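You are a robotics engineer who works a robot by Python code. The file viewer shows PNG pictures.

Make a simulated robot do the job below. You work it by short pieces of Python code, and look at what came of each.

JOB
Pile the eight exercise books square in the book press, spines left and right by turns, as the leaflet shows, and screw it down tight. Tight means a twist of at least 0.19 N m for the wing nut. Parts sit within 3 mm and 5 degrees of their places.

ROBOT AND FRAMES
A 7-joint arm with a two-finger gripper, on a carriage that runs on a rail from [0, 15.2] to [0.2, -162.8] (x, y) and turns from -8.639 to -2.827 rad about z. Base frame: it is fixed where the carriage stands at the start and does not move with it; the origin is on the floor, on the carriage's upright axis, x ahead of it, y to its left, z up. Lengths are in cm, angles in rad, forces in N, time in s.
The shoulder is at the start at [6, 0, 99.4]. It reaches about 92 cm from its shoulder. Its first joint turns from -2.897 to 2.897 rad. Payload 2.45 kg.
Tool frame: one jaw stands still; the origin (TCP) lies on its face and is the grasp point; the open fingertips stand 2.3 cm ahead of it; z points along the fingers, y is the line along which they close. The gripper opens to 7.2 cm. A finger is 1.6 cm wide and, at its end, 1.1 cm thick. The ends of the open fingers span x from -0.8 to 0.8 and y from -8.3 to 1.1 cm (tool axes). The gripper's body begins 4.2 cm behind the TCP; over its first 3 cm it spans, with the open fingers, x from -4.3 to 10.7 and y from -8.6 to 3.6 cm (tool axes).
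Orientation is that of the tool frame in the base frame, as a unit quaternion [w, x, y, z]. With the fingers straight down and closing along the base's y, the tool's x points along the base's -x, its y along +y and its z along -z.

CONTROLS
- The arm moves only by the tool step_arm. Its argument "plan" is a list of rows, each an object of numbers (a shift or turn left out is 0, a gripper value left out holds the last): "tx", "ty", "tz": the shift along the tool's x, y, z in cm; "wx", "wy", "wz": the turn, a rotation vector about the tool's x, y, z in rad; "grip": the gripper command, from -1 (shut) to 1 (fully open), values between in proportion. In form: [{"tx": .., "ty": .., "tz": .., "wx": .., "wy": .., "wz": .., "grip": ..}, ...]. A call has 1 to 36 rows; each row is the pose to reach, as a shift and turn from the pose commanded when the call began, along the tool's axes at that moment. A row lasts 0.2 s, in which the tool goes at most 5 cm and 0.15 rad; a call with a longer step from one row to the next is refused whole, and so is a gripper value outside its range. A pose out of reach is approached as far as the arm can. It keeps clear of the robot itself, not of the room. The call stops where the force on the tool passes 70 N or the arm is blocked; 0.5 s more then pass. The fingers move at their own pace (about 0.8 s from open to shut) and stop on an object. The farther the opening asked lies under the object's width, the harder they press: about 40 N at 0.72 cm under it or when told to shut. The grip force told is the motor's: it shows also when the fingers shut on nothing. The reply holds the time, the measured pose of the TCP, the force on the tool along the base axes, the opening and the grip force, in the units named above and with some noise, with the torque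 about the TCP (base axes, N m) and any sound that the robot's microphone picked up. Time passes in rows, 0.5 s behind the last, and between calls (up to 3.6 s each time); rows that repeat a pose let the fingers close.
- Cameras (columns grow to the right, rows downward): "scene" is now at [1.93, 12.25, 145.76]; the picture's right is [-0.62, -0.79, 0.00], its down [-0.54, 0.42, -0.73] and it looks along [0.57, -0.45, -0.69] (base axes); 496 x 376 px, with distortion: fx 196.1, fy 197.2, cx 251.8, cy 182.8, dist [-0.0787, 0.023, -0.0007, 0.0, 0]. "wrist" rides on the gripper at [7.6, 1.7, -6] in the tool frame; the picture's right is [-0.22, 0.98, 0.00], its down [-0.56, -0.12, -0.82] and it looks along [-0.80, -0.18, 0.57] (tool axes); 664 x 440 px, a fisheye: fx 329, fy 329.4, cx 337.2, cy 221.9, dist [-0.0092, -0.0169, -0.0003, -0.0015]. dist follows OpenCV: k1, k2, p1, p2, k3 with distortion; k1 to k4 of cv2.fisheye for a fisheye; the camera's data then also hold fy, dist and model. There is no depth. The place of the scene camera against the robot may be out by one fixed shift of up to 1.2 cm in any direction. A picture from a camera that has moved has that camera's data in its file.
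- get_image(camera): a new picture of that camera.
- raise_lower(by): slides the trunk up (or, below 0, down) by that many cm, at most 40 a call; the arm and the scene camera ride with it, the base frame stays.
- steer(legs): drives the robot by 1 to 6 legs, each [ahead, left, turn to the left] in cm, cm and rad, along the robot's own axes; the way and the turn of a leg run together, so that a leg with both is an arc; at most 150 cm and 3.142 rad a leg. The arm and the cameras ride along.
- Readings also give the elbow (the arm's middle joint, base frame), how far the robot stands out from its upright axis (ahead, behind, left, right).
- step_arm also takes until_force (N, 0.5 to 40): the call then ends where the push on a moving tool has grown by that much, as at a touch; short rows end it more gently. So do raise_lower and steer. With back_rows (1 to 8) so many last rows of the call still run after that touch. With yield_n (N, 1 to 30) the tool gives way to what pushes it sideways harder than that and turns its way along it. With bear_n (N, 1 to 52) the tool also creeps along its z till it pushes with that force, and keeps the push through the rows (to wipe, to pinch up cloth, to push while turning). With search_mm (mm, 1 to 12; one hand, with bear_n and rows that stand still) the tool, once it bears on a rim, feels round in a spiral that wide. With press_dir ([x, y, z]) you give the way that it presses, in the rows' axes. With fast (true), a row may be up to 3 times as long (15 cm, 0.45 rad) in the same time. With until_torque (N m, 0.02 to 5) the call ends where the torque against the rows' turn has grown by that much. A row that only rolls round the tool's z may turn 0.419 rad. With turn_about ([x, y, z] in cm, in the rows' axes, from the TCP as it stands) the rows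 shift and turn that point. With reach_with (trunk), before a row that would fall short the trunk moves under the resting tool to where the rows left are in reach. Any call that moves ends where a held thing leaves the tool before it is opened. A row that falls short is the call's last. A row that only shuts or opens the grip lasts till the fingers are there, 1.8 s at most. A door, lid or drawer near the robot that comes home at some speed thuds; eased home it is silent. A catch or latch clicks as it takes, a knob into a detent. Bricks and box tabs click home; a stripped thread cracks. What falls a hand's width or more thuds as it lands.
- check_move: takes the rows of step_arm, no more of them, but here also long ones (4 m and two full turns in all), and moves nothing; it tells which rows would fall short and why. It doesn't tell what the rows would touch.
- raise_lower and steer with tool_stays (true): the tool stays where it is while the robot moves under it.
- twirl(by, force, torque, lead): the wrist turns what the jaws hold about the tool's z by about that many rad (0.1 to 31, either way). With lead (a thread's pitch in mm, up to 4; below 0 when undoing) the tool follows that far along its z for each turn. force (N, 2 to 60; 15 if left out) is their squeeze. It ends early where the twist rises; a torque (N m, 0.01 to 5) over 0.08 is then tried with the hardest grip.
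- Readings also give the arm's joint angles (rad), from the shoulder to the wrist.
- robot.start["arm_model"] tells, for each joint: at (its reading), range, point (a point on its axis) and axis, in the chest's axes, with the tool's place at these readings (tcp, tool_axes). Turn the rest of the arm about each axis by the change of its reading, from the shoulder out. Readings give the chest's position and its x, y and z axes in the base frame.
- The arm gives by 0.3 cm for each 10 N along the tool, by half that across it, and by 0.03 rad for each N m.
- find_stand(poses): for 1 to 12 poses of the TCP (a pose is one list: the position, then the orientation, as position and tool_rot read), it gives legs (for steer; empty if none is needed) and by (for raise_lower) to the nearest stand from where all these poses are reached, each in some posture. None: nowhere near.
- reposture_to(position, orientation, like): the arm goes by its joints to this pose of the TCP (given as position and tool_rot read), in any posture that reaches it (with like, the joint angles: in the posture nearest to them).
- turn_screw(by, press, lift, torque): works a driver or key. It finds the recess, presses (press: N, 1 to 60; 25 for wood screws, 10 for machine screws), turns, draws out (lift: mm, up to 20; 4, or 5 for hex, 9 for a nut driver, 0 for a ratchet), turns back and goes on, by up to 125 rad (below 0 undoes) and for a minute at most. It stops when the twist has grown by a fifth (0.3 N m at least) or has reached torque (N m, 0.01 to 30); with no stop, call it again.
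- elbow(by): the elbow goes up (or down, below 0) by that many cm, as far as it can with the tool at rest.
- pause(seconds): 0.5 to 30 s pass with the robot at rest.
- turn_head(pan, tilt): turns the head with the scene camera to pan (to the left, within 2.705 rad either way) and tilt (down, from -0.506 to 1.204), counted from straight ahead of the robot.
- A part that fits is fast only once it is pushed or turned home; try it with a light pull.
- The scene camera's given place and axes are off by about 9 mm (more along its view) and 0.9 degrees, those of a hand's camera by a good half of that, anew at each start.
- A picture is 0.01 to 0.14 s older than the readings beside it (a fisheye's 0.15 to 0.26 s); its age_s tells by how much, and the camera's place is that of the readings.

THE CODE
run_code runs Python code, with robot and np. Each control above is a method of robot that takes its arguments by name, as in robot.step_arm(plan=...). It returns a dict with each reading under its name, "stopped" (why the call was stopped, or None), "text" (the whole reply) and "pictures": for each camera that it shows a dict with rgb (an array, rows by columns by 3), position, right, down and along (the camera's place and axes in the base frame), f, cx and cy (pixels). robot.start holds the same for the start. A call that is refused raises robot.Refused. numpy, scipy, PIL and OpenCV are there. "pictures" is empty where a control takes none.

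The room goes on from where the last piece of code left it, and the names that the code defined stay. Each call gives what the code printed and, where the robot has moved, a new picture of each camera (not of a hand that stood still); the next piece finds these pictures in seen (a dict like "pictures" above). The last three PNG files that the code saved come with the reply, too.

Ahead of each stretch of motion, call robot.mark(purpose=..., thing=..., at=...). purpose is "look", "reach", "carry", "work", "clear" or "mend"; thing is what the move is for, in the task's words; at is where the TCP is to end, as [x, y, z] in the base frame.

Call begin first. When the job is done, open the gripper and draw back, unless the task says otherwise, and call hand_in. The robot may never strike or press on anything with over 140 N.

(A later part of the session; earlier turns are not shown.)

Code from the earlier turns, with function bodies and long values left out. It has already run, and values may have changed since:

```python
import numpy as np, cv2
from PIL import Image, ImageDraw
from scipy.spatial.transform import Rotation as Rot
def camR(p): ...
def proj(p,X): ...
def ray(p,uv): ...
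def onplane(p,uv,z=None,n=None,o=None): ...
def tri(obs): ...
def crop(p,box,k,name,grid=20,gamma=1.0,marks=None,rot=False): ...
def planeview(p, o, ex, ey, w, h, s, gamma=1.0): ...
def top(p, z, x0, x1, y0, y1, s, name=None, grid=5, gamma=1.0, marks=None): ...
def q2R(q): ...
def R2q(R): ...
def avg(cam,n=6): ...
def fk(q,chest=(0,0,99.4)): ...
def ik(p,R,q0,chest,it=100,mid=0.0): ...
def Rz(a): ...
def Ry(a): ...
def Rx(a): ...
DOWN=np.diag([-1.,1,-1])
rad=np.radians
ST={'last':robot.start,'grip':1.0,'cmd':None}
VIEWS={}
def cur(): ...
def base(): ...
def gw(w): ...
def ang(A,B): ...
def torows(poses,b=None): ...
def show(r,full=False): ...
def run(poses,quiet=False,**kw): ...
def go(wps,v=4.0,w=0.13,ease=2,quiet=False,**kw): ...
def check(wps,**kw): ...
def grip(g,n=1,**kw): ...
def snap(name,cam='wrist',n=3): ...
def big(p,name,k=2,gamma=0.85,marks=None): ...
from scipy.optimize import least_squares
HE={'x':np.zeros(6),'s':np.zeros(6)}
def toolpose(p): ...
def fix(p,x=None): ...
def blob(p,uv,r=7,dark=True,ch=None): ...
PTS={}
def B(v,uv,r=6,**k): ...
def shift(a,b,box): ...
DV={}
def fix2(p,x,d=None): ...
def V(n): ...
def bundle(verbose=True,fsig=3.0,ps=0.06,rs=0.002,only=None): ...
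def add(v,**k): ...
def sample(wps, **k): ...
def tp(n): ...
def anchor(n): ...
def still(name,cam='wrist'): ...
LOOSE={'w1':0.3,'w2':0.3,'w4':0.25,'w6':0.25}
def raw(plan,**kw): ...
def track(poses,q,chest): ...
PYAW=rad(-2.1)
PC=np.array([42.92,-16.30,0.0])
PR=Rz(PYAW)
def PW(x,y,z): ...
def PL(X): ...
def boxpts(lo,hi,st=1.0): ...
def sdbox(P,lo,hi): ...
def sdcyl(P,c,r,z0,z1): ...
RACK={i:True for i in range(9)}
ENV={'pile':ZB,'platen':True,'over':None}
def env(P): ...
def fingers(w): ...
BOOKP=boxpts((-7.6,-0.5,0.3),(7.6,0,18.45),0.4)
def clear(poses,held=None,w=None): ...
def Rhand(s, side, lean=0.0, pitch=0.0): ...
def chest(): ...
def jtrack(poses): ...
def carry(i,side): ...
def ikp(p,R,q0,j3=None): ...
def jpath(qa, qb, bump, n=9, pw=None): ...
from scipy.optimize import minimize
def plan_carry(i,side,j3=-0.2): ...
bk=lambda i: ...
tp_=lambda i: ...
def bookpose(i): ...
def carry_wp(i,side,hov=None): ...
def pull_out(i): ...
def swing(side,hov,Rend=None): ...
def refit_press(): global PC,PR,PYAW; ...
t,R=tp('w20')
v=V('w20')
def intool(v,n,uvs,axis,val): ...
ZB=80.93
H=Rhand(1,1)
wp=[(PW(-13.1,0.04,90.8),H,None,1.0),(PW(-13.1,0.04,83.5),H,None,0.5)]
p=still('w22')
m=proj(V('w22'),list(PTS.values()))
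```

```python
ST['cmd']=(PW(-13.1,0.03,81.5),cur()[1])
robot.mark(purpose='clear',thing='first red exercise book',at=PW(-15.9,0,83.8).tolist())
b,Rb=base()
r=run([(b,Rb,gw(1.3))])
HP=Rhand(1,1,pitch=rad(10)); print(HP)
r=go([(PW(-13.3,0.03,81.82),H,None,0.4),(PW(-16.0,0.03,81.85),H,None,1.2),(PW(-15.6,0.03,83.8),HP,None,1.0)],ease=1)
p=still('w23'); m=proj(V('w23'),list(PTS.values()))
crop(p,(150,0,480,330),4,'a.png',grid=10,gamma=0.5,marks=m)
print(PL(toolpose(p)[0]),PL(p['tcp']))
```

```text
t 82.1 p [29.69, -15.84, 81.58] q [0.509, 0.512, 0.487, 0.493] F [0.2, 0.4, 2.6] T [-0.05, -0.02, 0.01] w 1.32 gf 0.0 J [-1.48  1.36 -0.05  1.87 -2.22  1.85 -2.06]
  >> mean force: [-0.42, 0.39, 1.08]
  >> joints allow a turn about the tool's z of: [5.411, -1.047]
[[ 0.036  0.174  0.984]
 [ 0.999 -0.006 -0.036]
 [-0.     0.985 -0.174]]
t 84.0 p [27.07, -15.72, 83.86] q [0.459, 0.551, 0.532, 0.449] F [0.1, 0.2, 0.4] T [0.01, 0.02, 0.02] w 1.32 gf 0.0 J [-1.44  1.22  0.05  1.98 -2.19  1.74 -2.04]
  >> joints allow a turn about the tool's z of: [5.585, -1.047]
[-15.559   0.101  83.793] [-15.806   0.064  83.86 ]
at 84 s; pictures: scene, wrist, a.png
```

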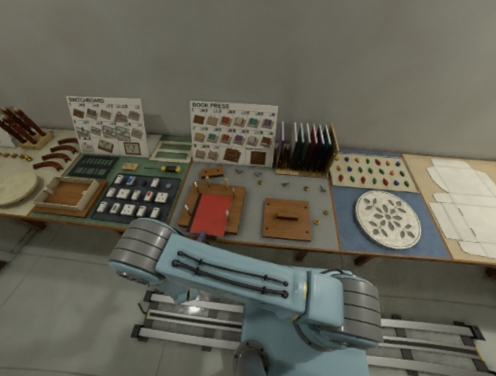

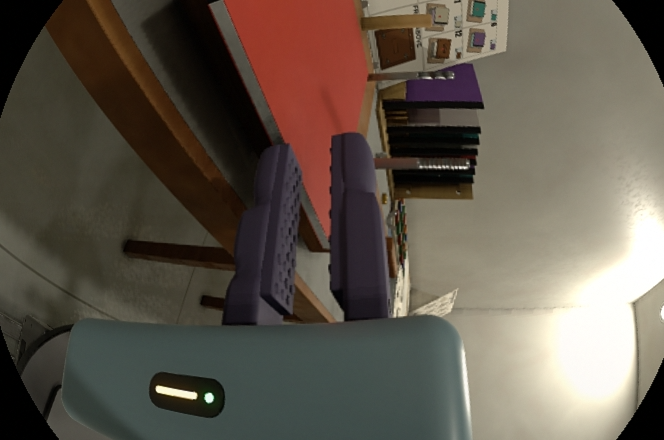

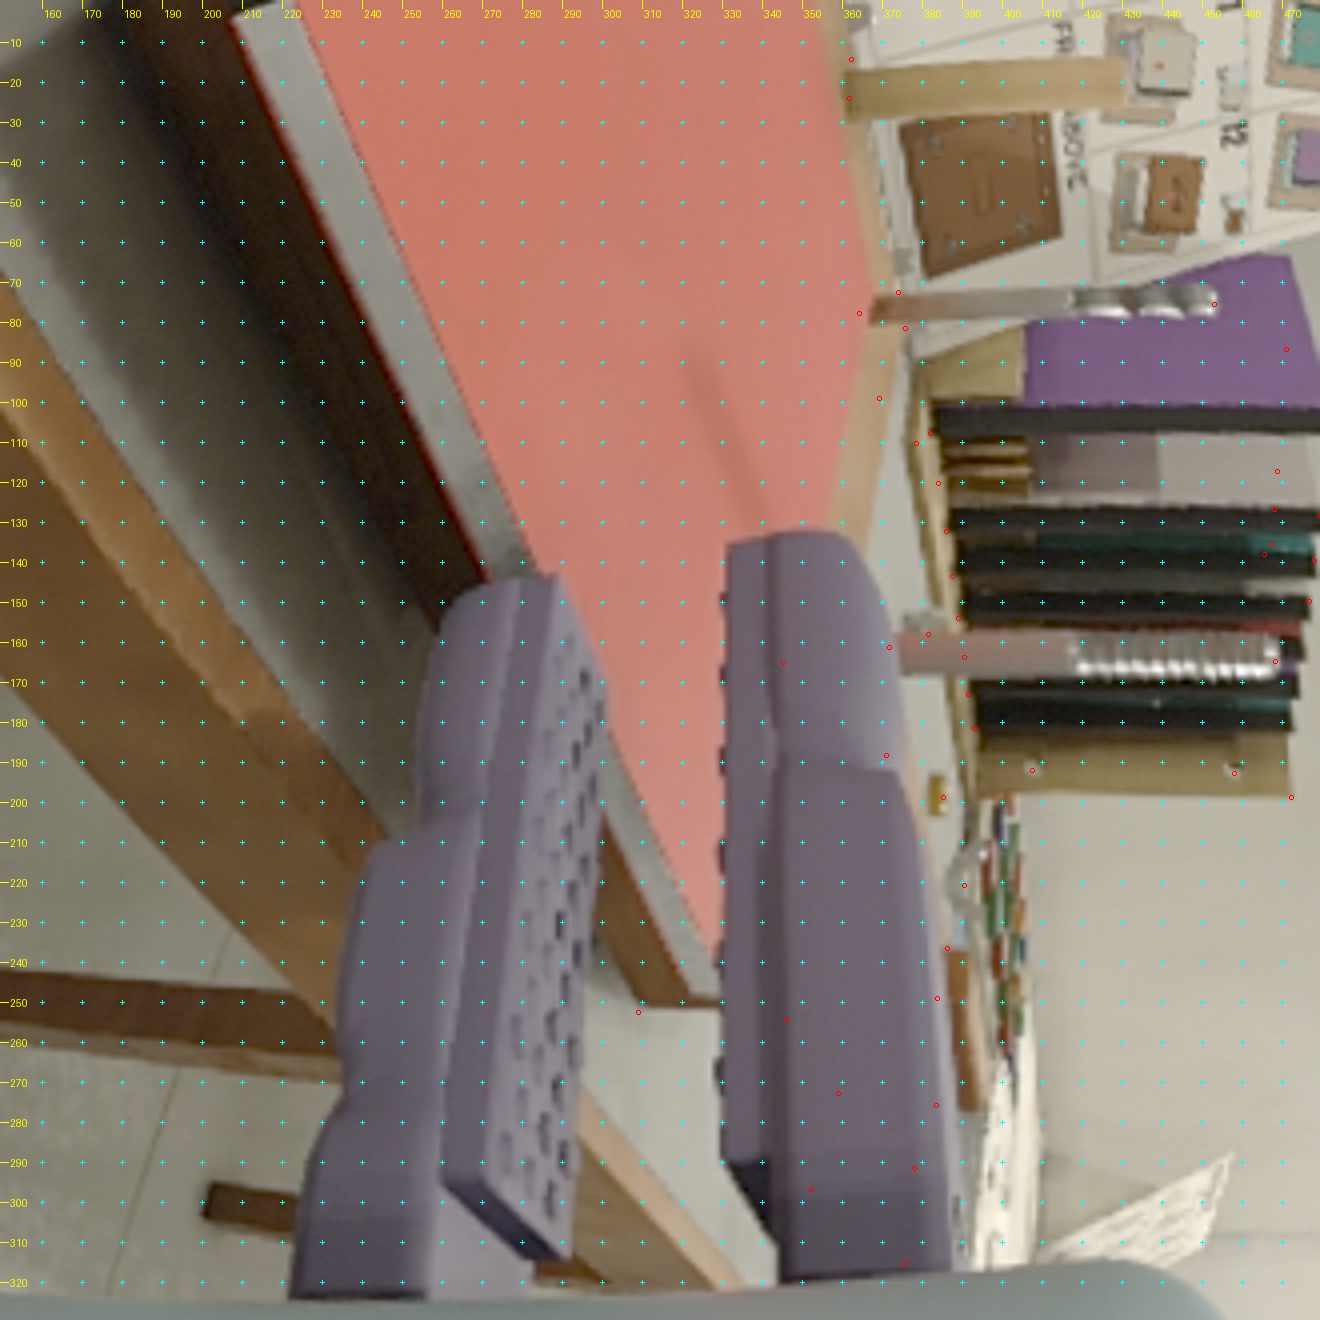

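```python
add('w23',top_FR=(468,163),top_BR=(453,74.7),bd_top=(472.3,198.5),bd_h1=(457.7,192),bd_h2=(407.5,191.7),base_FRb=(310.7,251),w1=(385,199)) if False else None
v=V('w23')
print(PL(onplane(v,np.array([(224,3),(250,66),(282,138),(328,238)]),ZB+0.6)))
print(PL(onplane(v,np.array([(353,0),(366.5,73),(356.7,128)]),ZB+0.6)))
robot.mark(purpose='work',thing='first red exercise book',at=PW(-10.85,0,83.8).tolist())
r=go([(PW(-11.6,0.0,83.79),HP,None,0.5),(PW(-10.4,0.0,83.79),HP,None,0.25)],until_force=3.5,ease=1)
p=still('w24'); m=proj(V('w24'),list(PTS.values()))
crop(p,(150,0,480,330),4,'a.png',grid=10,gamma=0.5,marks=m)
print(PL(toolpose(p)[0]),PL(p['tcp']))
s=snap('s3','scene'); crop(s,(160,160,270,250),10,'b.png',grid=20,gamma=0.8)
```

```text
[[-13.075   5.985  81.53 ]
 [-13.102   3.782  81.53 ]
 [-13.053   0.715  81.53 ]
 [-12.909  -6.251  81.53 ]]
[[ 4.851 -0.024 81.53 ]
 [ 4.233 -6.856 81.53 ]
 [-3.058 -7.242 81.53 ]]
t: 87.6
position: [31.71, -16.01, 83.86]
tool_rot: [0.459, 0.551, 0.532, 0.449]
wrist_force: [-1.0, 1.4, 0.5]
ft_torque: [0.04, 0.03, 0.0]
gripper_width: 1.32
gripper_force: 0.0
joint angles: [-1.368, 1.225, 0.012, 1.972, -2.262, 1.696, -2.028]
elbow: [13.58, -17.34, 119.6]
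joints allow a turn about the tool's z of: [5.411, -1.222]
trunk travel left (down, up): [-57.7, 1.3]
robot x, y, heading: [-0.39, -56.43, -0.001]
stands out: [34.3, 22.8, 92.5, 127.5]
chest position: [0.12, -56.32, 109.34]
chest axes: [[1.0, 0.0037, 0.0001], [-0.0037, 1.0, 0.0], [-0.0001, 0.0, 1.0]]
head pan, tilt: [0.099, 0.951]
stopped in row 13: the force on the tool changed by as much as was asked; the commanded pose now lies on the row's line, as far along as the tool got
[-11.076  -0.011  83.639] [-11.169  -0.048  83.85 ]
at 88 s; pictures: scene, wrist, a.png, b.png
```

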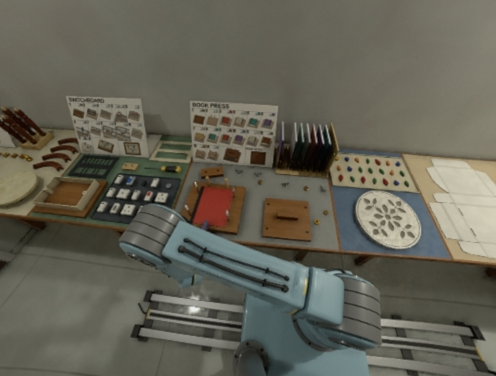

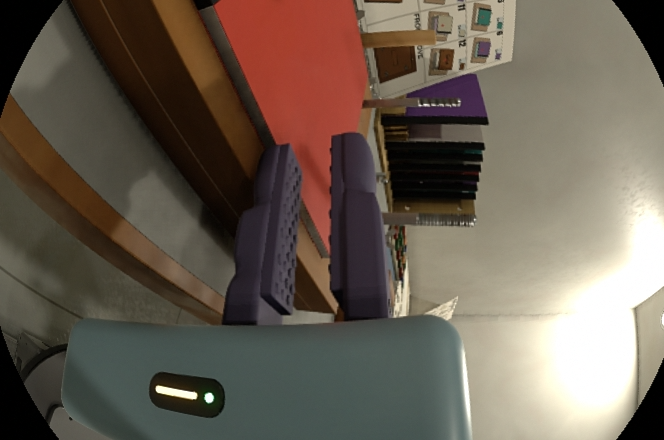

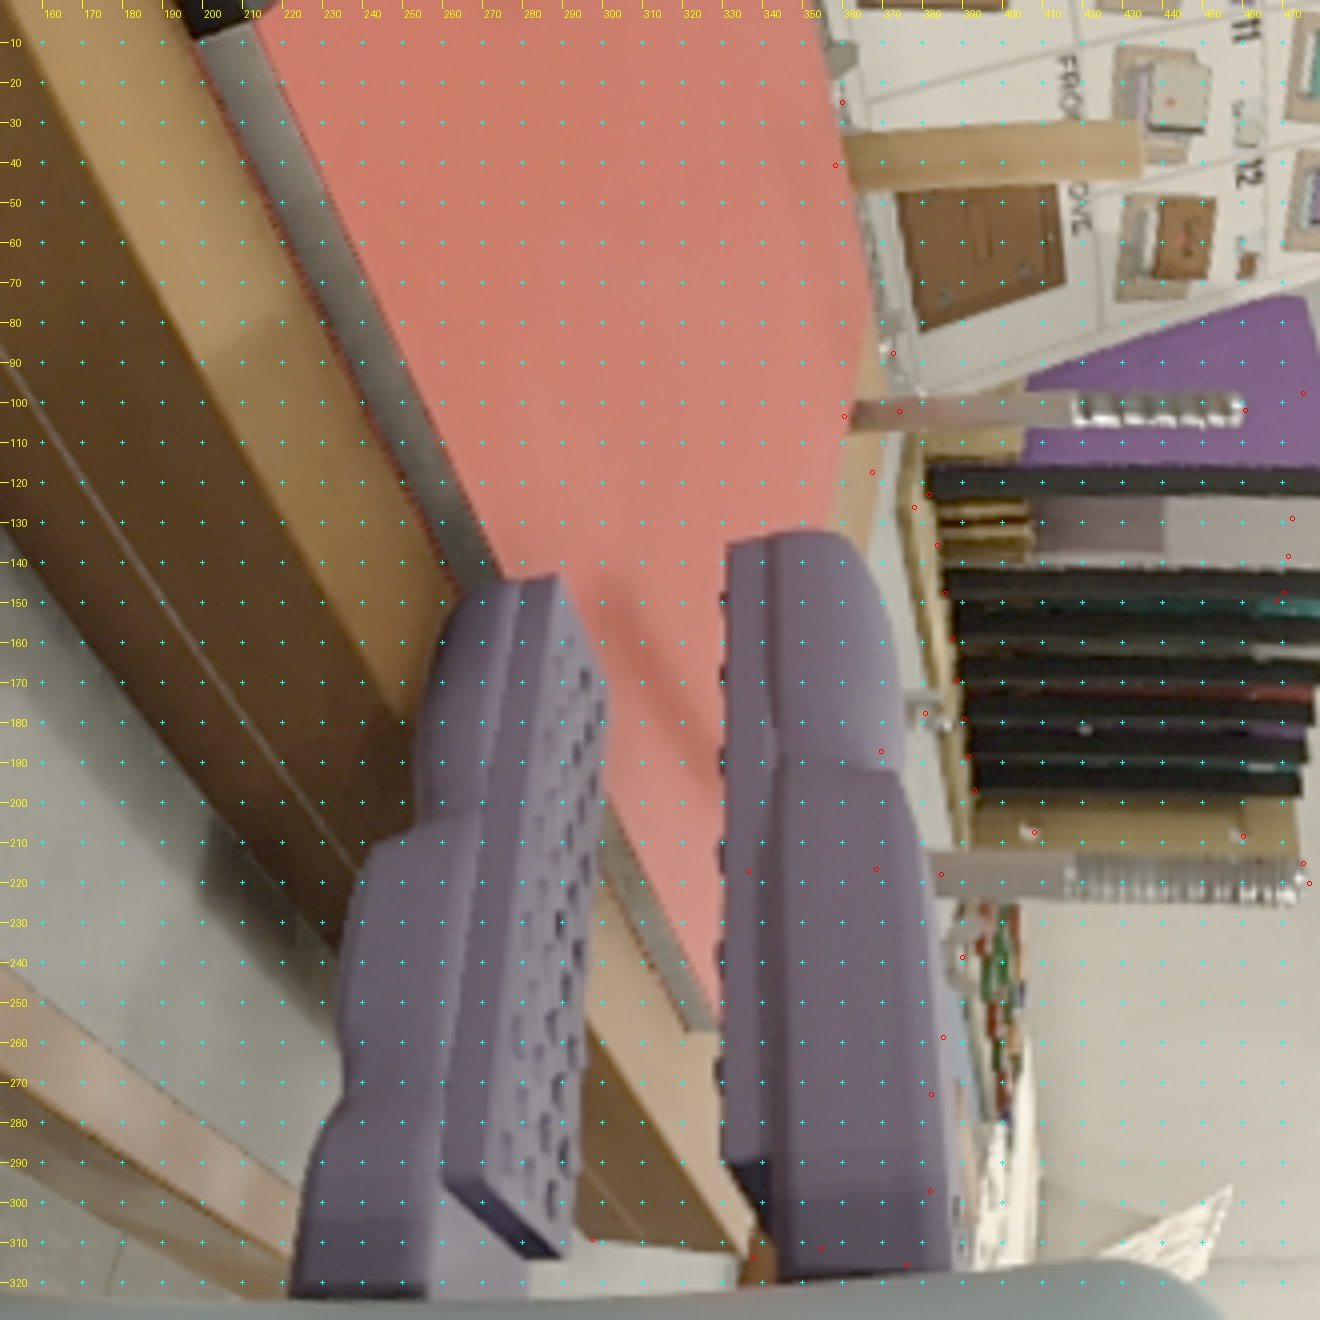

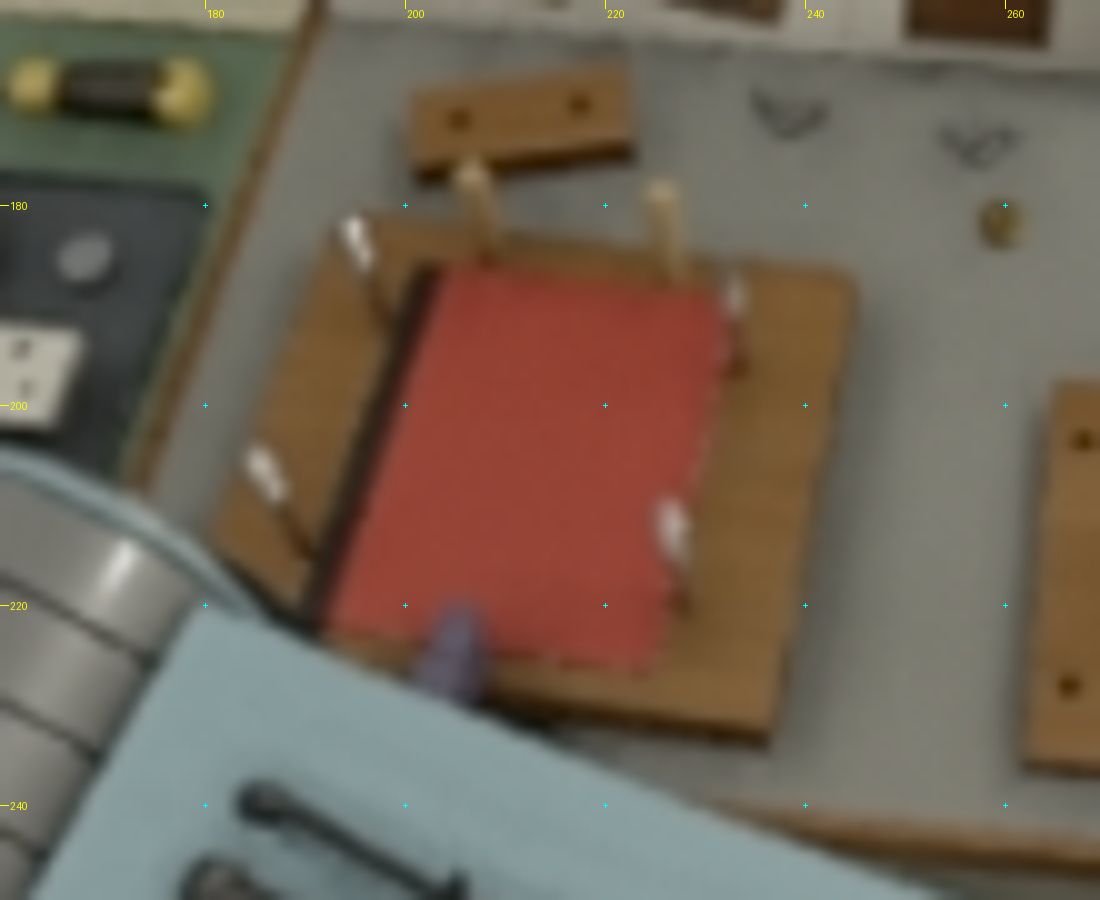

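```python
lib8=r'''
def locate(n,pts={},lines=[],ps=0.2,rs=0.003,quiet=False):
    p=VIEWS[n]; X=np.array([PTS[k] if isinstance(k,str) else k for k in pts]).reshape(-1,3); U=np.array(list(pts.values()),float).reshape(-1,2)
    def res(d,raw=False):
        q=fix2(p,HE['x'],d); out=[]
        if len(X): out.append((proj(q,X)-U).ravel())
        for A,B_,uvs in lines:
            nn=np.cross(A-q['position'],B_-q['position']); nn/=np.linalg.norm(nn)
            out.append(ray(q,np.array(uvs,float))@nn*329)
        if raw: return out
        return np.r_[np.concatenate(out)/0.5,d[:3]/ps,d[3:]/rs]
    s=least_squares(res,np.zeros(6),loss='soft_l1',f_scale=2,x_scale=[.1,.1,.1,.003,.003,.003]); DV[n]=s.x
    if not quiet: print(n,'shift',s.x[:3].round(2),(s.x[3:]*1000).round(1),'res',[o.round(1).tolist() for o in res(s.x,True)] if len(X)+sum(len(l[2]) for l in lines)<25 else np.sqrt(np.mean(np.concatenate(res(s.x,True))**2)),'tool in press',PL(tp(n)[0]))
'''
open('lib8.py','w').write(lib8); exec(lib8)
locate('w24',{'base_FR':(337.3,312.5),'base_FRb':(295,309),'top_FR':(474.5,221),'top_BR':(459.7,101.5),'bd_h1':(459.5,208),'bd_h2':(406.7,207.2)},[(PW(-10.47,-12,ZB),PW(-10.47,12,ZB),[(153,2),(199,85),(246,176),(297,256)])])
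v=V('w24')
print('front bottom edge',PL(onplane(v,np.array([(196,9),(230,86),(262,147),(320.5,257)]),ZB)))
print('front top edge',PL(onplane(v,np.array([(212,5.5),(250,91),(275,143),(328,252)]),ZB+0.6)))
print('tape',PL(onplane(v,np.array([(197.5,9.3)]),ZB+0.04)))
t,R=tp('w24'); print('tip',PL(t+R@[0,-1.32-0.55,2.3]))
```

```text
w24 shift [ 0.07 -0.02  0.1 ] [-2.8  1.  -2.1] res [[-1.9, 0.9, 0.2, 0.0, 0.2, -0.5, -0.3, 0.4, -0.1, 0.2, 0.3, -0.2], [-0.1, 2.4, -1.9, -0.7]] tool in press [-11.028  -0.047  83.759]
front bottom edge [[-9.071  6.054 80.93 ]
 [-9.167  3.383 80.93 ]
 [-9.081  0.694 80.93 ]
 [-8.976 -7.465 80.93 ]]
front top edge [[-9.205  6.013 81.53 ]
 [-9.2    3.099 81.53 ]
 [-9.139  0.885 81.53 ]
 [-9.019 -6.768 81.53 ]]
tape [[-9.07   6.029 80.97 ]]
tip [-9.102 -0.03  81.506]
at 88 s; pictures: none, as the robot has not moved
```

```python
lib9=r'''
HP_=np.vstack([boxpts((-4.3,-8.6,-7.2),(10.7,3.6,-4.2),4),boxpts((-.8,-2.8,-4),(.8,1.3,2.3),2.5)])
def plan_move(a,Ra,b,Rb,qa,qb0,pts=None,margin=3.2,z0=None,j3=None,n=10):
    pts=HP_ if pts is None else pts
    qa=ikp(a,Ra,qa); qb=ikp(b,Rb,qb0,j3)
    def dmin(x,R): return np.min([v.min() for v in env(x+pts@R.T).values()])
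    da,db=dmin(a,Ra),dmin(b,Rb)
    def cost(z):
        bump=z*0.3; wp=jpath(qa,qb,bump,14); P=[a]+[w[0] for w in wp]; Rs=[Ra]+[w[1] for w in wp]; c=0
        for k in range(1,len(P)): c+=np.hypot(np.linalg.norm(P[k]-P[k-1])/4,ang(Rs[k],Rs[k-1])/0.13)
        for k,(x,R) in enumerate(wp[:-1]):
            m=min(margin,da+0.8*(k+1),db+1.0*(13-k)); c+=5*max(0,m-dmin(x,R))**2
        for s in np.linspace(0,1,9)[1:-1]:
            q=qa+(qb-qa)*s+bump*np.sin(np.pi*s); c+=200*max(0,0.7-q[5])**2+200*max(0,q[3]-2.35)**2+200*max(0,abs(q[4])-2.5)**2+200*max(0,0.6-q[3])**2
        return c+0.25*(z**2).sum()
    s=minimize(cost,np.array([0,-1.,0,0,0,0,0]) if z0 is None else z0/0.3,method='Powell',options=dict(maxfev=500,xtol=0.03,ftol=1e-3))
    wp=jpath(qa,qb,s.x*0.3,n); wp[-1]=(b,Rb)
    return wp,s.x*0.3
QG=np.array([0.0,1.1,0.21,0.78,-0.63,1.5,-0.25])
def to_rack(i,gpos=None,opening=1.6,dy=0.45):
    b,Rb=base(); L=PL(b); a=PW(L[0]-2.0,L[1],L[2]+1.5); g=bookpose(i) if gpos is None else gpos
    e=g+[-1.0,dy,5.2]
    wp,bump=plan_move(a,Rb,e,DOWN,ST['last']['joint angles'],QG)
    wp=[(a,Rb,None,1.5)]+wp; wp[2]=wp[2]+(gw(opening),)
    wp+=[(g+[0,dy,3.0],DOWN,None,1.5),(g+[0,dy,0],DOWN,None,1.2)]
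    return wp
'''
open('lib9.py','w').write(lib9); exec(lib9)
ENV['pile']=ZB+0.6
anchor('w24')
wp=to_rack(2); ps=sample(wp,w=0.14); clear(ps); T=jtrack(ps); print(np.c_[T[::3,:7],np.array([p[0] for p in ps])[::3]]); check(wp,w=0.14)
```

```text
39 rows; clearances {('hand', 'table'): (2.2, 0), ('fing', 'base'): (0.09, 0), ('fing', 'pile'): (0.37, 0), ('hand', 'base'): (2.41, 5), ('hand', 'stud'): (-0.14, 6), ('hand', 'pile'): (2.71, 6), ('fing', 'books'): (0.53, 36), ('hand', 'leaflet'): (2.93, 38)}
[[ -1.374   1.217   0.016   1.977  -2.257   1.696  -2.035  31.534 -16.002  83.997]
 [ -1.339   1.14    0.04    1.997  -2.181   1.74   -1.984  32.282 -17.173  87.54 ]
 [ -1.188   1.032   0.063   1.957  -2.064   1.776  -1.851  37.594 -20.184  92.613]
 [ -1.04    0.931   0.088   1.915  -1.943   1.806  -1.703  41.915 -24.157  97.14 ]
 [ -0.892   0.844   0.114   1.862  -1.816   1.825  -1.545  45.324 -28.412 100.926]
 [ -0.746   0.773   0.141   1.793  -1.681   1.828  -1.377  48.178 -32.453 103.92 ]
 [ -0.604   0.728   0.167   1.703  -1.536   1.813  -1.198  50.909 -35.967 106.074]
 [ -0.466   0.715   0.191   1.585  -1.382   1.782  -1.009  54.067 -38.78  107.294]
 [ -0.337   0.745   0.214   1.434  -1.221   1.735  -0.812  58.186 -41.008 107.453]
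 [ -0.213   0.821   0.24    1.247  -1.054   1.673  -0.612  63.452 -43.133 106.458]
 [ -0.094   0.935   0.271   1.034  -0.885   1.603  -0.415  69.424 -45.953 104.509]
 [  0.007   1.065   0.304   0.822  -0.741   1.542  -0.249  74.835 -49.571 102.06 ]
 [  0.01    1.14    0.307   0.773  -0.727   1.496  -0.221  76.02  -49.864  98.359]]
would fall short: row 14, 15, 16, 17, 18, 19, 20 (row 14: joint 5 at its end (1 is at the shoulder); short by 1.9 cm and 3.142 rad; another posture of the arm reaches the last pose; with reach_with the robot looks for a place from which the rows are in reach)
at 88 s; pictures: scene, wrist
```

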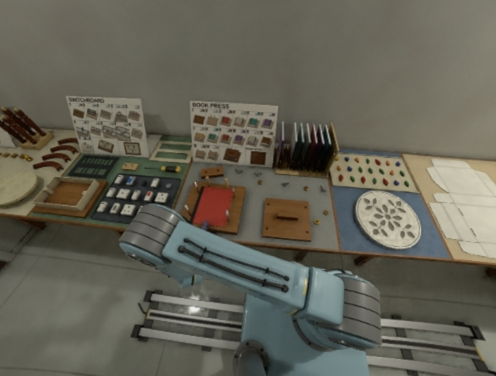

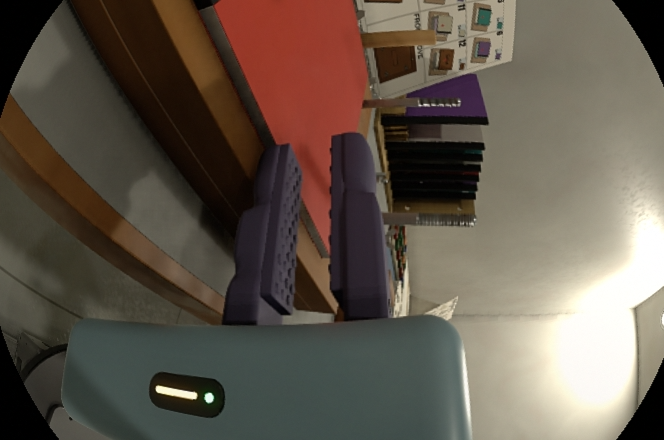

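```python
def torows(poses,b=None):
    p0,R0=b if b is not None else base(); rows=[]; prev=np.zeros(3)
    for p,R,g in poses:
        t=R0.T@(p-p0); wv=Rot.from_matrix(R0.T@R).as_rotvec(); n=np.linalg.norm(wv)
        if n>1e-6:
            alt=wv*(1-2*np.pi/n)
            if np.linalg.norm(alt-prev)<np.linalg.norm(wv-prev): wv=alt
        prev=wv
        row=dict(tx=float(t[0]),ty=float(t[1]),tz=float(t[2]),wx=float(wv[0]),wy=float(wv[1]),wz=float(wv[2]))
        if g is not None: row['grip']=float(np.clip(g,-1,1))
        rows.append(row)
    return rows
HP_=np.vstack([boxpts((-4.3,-8.6,-7.2),(10.7,3.6,-4.2),1.6),boxpts((-.8,-2.8,-4),(.8,1.3,2.3),2.5)])
def to_rack(i,gpos=None,opening=1.6,dy=0.45,zl=93.0):
    b,Rb=base(); L=PL(b); a0=PW(L[0]-1.5,L[1],L[2]+1.5); a=PW(L[0]-1.0,L[1],zl); g=bookpose(i) if gpos is None else gpos
    e=g+[-1.0,dy,5.2]
    wp,bump=plan_move(a,Rb,e,DOWN,ST['last']['joint angles'],QG)
    # a third of the turn's first leg is done during the lift
    wp=[(a0,Rb,None,1.5)]+wp; wp[2]=wp[2]+(gw(opening),)
    return wp,[(g+[0,dy,3.0],DOWN,None,1.5),(g+[0,dy,0],DOWN,None,1.2)]
wp,dn=to_rack(2,zl=96); ps=sample(wp,w=0.145); clear(ps); T=jtrack(ps); print(np.c_[T[::3,:7],np.array([p[0] for p in ps])[::3]])
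rows=torows(ps); Wv=np.array([[r['wx'],r['wy'],r['wz']] for r in rows]); print(np.linalg.norm(Wv,axis=1)); print(np.linalg.norm(np.diff(Wv,axis=0),axis=1))
check(wp,w=0.145)
```

```text
34 rows; clearances {('hand', 'table'): (2.16, 0), ('fing', 'base'): (0.13, 0), ('fing', 'pile'): (0.33, 0)}
[[ -1.373   1.216   0.016   1.978  -2.258   1.696  -2.036  31.574 -16.003  84.036]
 [ -1.322   1.068   0.033   2.024  -2.173   1.728  -2.007  33.259 -17.233  90.537]
 [ -1.188   0.884   0.038   1.984  -2.04    1.755  -1.955  38.697 -19.891  99.134]
 [ -1.051   0.857   0.045   1.877  -1.918   1.797  -1.798  43.432 -23.395 101.342]
 [ -0.913   0.84    0.057   1.764  -1.792   1.831  -1.628  47.503 -27.175 102.901]
 [ -0.771   0.832   0.075   1.644  -1.659   1.851  -1.448  51.139 -30.904 103.957]
 [ -0.628   0.835   0.1     1.516  -1.518   1.852  -1.254  54.634 -34.384 104.475]
 [ -0.483   0.854   0.134   1.379  -1.365   1.829  -1.046  58.304 -37.543 104.439]
 [ -0.34    0.892   0.176   1.231  -1.201   1.777  -0.826  62.403 -40.471 103.907]
 [ -0.2     0.948   0.225   1.076  -1.028   1.7    -0.6    66.984 -43.467 103.109]
 [ -0.066   1.015   0.278   0.92   -0.851   1.606  -0.378  71.826 -47.032 102.498]
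 [  0.018   1.064   0.314   0.817  -0.736   1.539  -0.232  75.02  -49.864 102.37 ]]
[0.    0.013 0.083 0.207 0.34  0.474 0.612 0.754 0.897 1.04  1.182 1.324 1.466 1.608 1.75  1.891 2.033 2.174 2.315 2.456 2.597 2.737 2.878 3.019
 3.159 3.3   3.44  3.58  3.719 3.858 3.997 4.134 4.234 4.27 ]
[0.013 0.07  0.125 0.133 0.134 0.138 0.142 0.143 0.143 0.143 0.143 0.143 0.144 0.144 0.144 0.144 0.144 0.145 0.145 0.145 0.146 0.146 0.147 0.147
 0.148 0.149 0.15  0.153 0.155 0.159 0.164 0.123 0.046]
every row is in reach
at 88 s; pictures: scene, wrist
```

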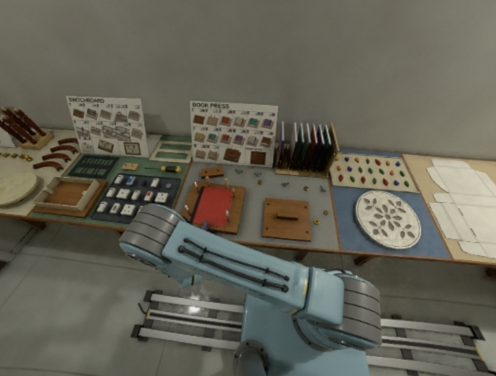

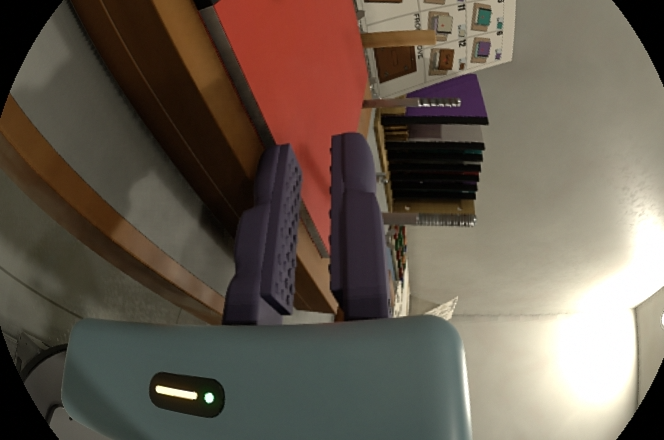

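```python
libA=r'''
from scipy.ndimage import gaussian_filter1d
def strip(n,zt=None,ylo=-1.9,yhi=0.5,save=None,board=False):
    # the held or straddled book's top edge in tool coordinates
    v=V(n); t,R=tp(n)
    if zt is None: zt=(96.87-t[2])/R[2,2]
    s=50; x0=1.5; a=planeview(v,t+R@[6.4,yhi,zt],-R[:,1],-R[:,0],yhi-ylo,6.4-x0,s).astype(float)
    if save: Image.fromarray(a.astype(np.uint8)).resize((a.shape[1]*3,a.shape[0]*3)).save(save)
    g=a.min(2); xs=6.4-(np.arange(g.shape[0])+.5)/s; ys=yhi-(np.arange(g.shape[1])+.5)/s
    out=[]
    for xa,xb in[(5.0,5.6),(2.2,3.0)]:
        pr=g[(xs>xa)&(xs<xb)].mean(0); d=gaussian_filter1d(pr,1.5,order=1); w=int(0.5*s)
        sc=np.array([d[i]-d[i+w-5:i+w+6].min() for i in range(len(d)-w-6)]); i=int(sc.argmax()); j=i+w-5+int(d[i+w-5:i+w+6].argmin())
        out.append((ys[i],ys[j]))
    m=(ys<out[0][0]-0.1)&(ys>out[0][1]+0.1); d=gaussian_filter1d(g[:,m].mean(1),1.5,order=1); k=int(d[:60].argmax())
    print(n,'zt %.2f'%zt,'left/right',np.round(out,2).tolist(),'tape x %.2f'%xs[k])
    return np.mean([o[0] for o in out])+0.03,xs[k]
'''
open('libA.py','w').write(libA); exec(libA)
strip('w17'); strip('w18'); strip('w19',0.4); strip('w20',0.4)
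robot.mark(purpose='reach',thing='first white exercise book',at=bookpose(2).tolist())
r=run(ps)
p=still('w25'); strip('w25',save='a.png')
```

```text
w17 zt 0.33 left/right [[-0.45, -0.97], [-0.45, -0.97]] tape x 5.99
w18 zt 0.26 left/right [[-0.09, -0.59], [-0.07, -0.59]] tape x 6.03
w19 zt 0.40 left/right [[-0.11, -0.61], [-0.09, -0.61]] tape x 6.01
w20 zt 0.40 left/right [[-0.09, -0.57], [-0.09, -0.57]] tape x 6.01
t 95.4 p [74.6, -50.03, 102.44] q [0.001, 0.004, 1.0, -0.001] F [-0.3, -0.9, -0.5] T [-0.01, -0.02, 0.04] w 1.57 gf 0.2 J [ 0.02  1.04  0.29  0.85 -0.7   1.51 -0.22]
  >> joints allow a turn about the tool's z of: [4.538, -2.793]
w25 zt 5.75 left/right [[0.49, 0.09], [-0.23, -0.79]] tape x 6.39
at 96 s; pictures: scene, wrist, a.png
```

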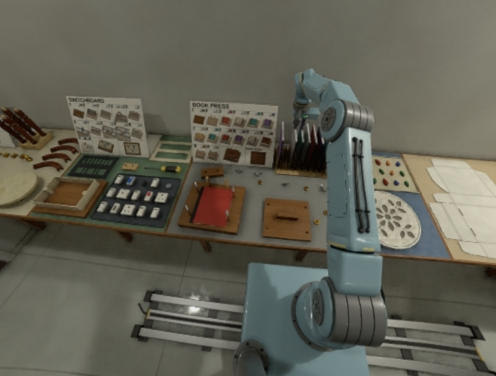

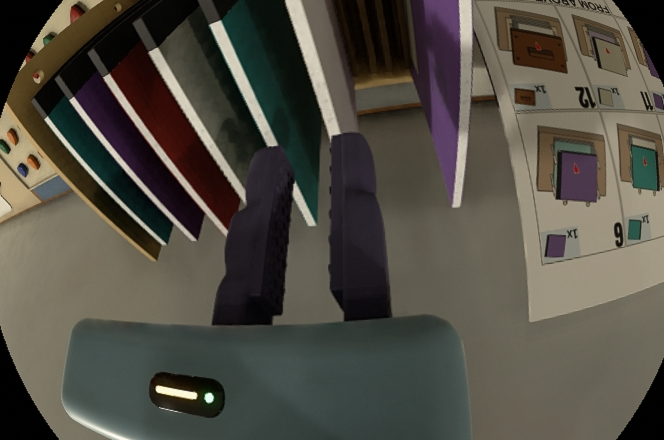

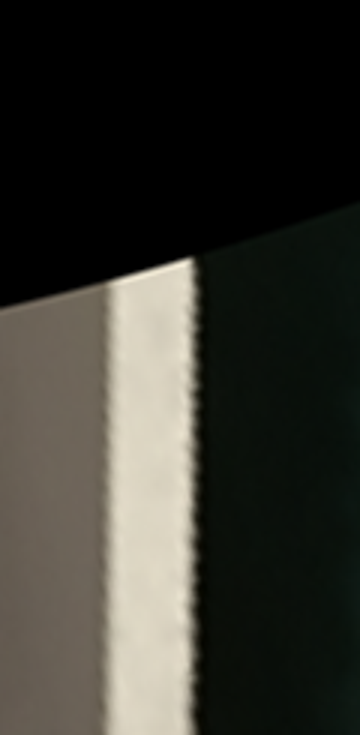

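```python
def pick(i,n,dy=0.45,xg=76.02,ylo=-1.9):
    t,R=anchor(n); v=V(n); zt=(96.87-t[2])/R[2,2]
    s=50; a=planeview(v,t+R@[3.0,0.6,zt],-R[:,1],-R[:,0],2.5,1.5,s).astype(float).min(2).mean(0); ys=0.6-(np.arange(len(a))+.5)/s
    d=gaussian_filter1d(a,1.5,order=1); w=26; sc=[d[k]-d[k+w-4:k+w+5].min() for k in range(len(d)-w-5)]; yl=ys[int(np.argmax(sc))]+0.02
    yw=(t+R@[2.2,yl,zt])[1]; print('left face at',yw,'model',bookpose(i)[1]); assert abs(yw-bookpose(i)[1])<0.5
    g=np.array([xg,yw,97.17])
    r=go([(g+[0,dy,3.0],DOWN,None,1.3),(g+[0,dy,0],DOWN,None,1.2)],ease=1.5)
    p=still(n+'b'); y,xt=strip(n+'b'); t,R=anchor(n+'b')
    assert -1.0<y<-0.03 and 5.5<xt<6.4
    e=t+R@[xt-6.03,y+0.05,0]; e[2]=97.17
    r=run([(e,DOWN,None),(e,DOWN,-1.0),(e,DOWN,-1.0),(e,DOWN,-1.0)])
    return r
r=pick(2,'w25'); assert r['gripper_width']>0.45
RACK[2]=False
robot.mark(purpose='carry',thing='first white exercise book',at=PW(-13.1,0,81.55).tolist())
r=pull_out(2); assert r['gripper_width']>0.45 and not r['stopped']
HOV=PW(-13.1,0,91.5)
wp=swing(-1,HOV); ps=sample(wp,w=0.14); clear(ps,BOOKP,0.6)
r=run(ps)
p=still('w26'); strip('w26',0.35); big(p,'a.png',gamma=0.7,marks=proj(V('w26'),list(PTS.values())))
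```

```text
left face at -50.283689173626506 model -50.314
t 97.7 p [76.09, -49.78, 97.11] q [0.001, -0.002, 1.0, -0.001] F [0.8, 0.7, 0.0] T [-0.01, 0.01, 0.02] w 1.57 gf 0.0 J [ 0.    1.15  0.28  0.78 -0.7   1.46 -0.22]
  >> joints allow a turn about the tool's z of: [3.84, -2.793]
w25b zt 0.18 left/right [[-0.43, -0.99], [-0.45, -0.99]] tape x 6.13
t 99.4 p [76.04, -50.13, 97.23] q [0.002, 0.002, 1.0, 0.003] F [-0.1, -0.7, 0.7] T [-0.08, -0.02, 0.04] w 0.55 gf 39.2 J [ 0.01  1.15  0.28  0.79 -0.69  1.46 -0.22]
  >> mean force: [0.1, -0.61, 0.92]
  >> joints allow a turn about the tool's z of: [3.84, -2.793]
t 102.0 p [58.32, -50.27, 103.65] q [0.002, 0.002, 1.0, 0.002] F [0.5, -0.4, -0.4] T [-0.04, 0.03, 0.03] w 0.55 gf 39.0 J [ 0.14  0.63  0.37  1.71 -0.55  1.    0.09]
  >> joints allow a turn about the tool's z of: [5.061, -3.491]
18 rows; clearances {('held', 'stud'): (1.96, 15)}
t 106.1 p [29.71, -15.65, 91.35] q [0.492, -0.486, 0.511, -0.51] F [0.6, 0.7, -2.0] T [0.01, 0.09, 0.0] w 0.55 gf 39.0 J [-1.58  1.13 -0.17  2.04 -2.12  1.7   1.08]
  >> joints allow a turn about the tool's z of: [2.443, -2.618]
w26 zt 0.35 left/right [[-0.07, -0.55], [-0.61, -1.01]] tape x 6.07
at 107 s; pictures: scene, wrist, a.png
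```

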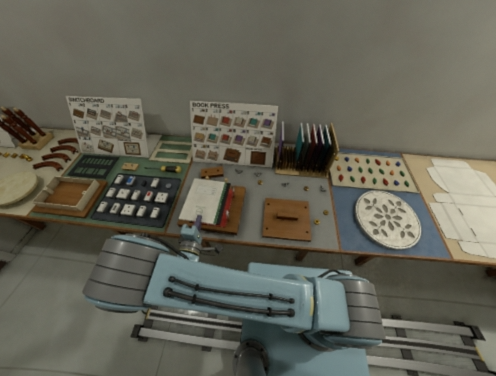

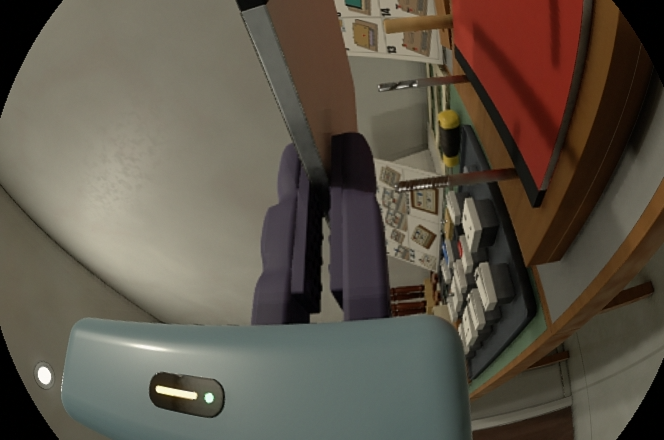

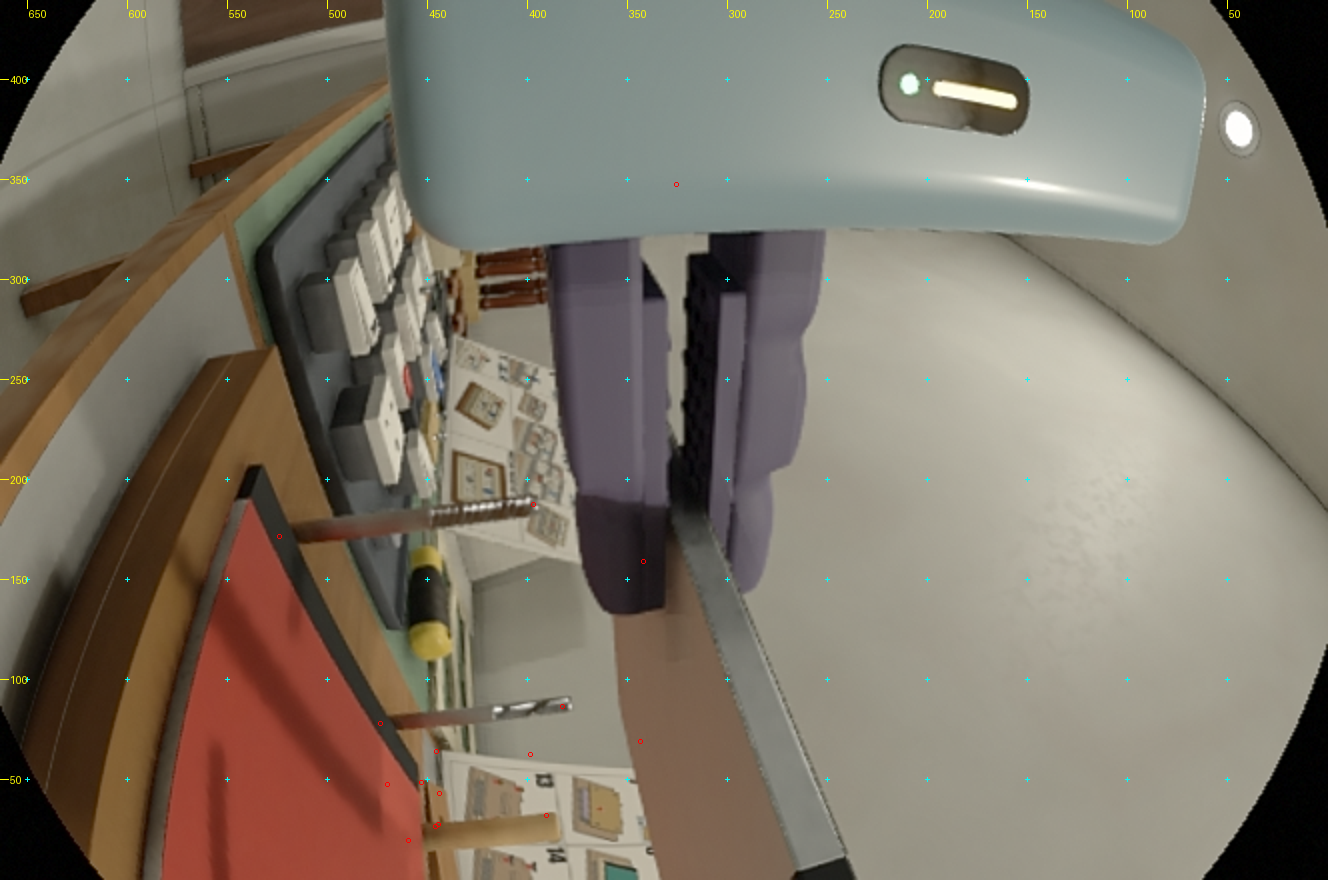

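```python
W26=VIEWS['w26']
RB=np.array([PW(a*9.1,b*7.58,z) for a in(-1,1) for b in(-1,1) for z in (ZB,ZB+0.6)])
m=proj(V('w26'),np.vstack([list(PTS.values()),RB,PW(-10.47,12.5,ZB),PW(-10.47,12.5,78.1)]))
crop(W26,(360,0,620,150),6,'a.png',grid=10,gamma=0.6,marks=m)
crop(W26,(380,140,640,290),6,'b.png',grid=10,gamma=0.6,marks=m)
```

```text
at 107 s; pictures: a.png, b.png
```

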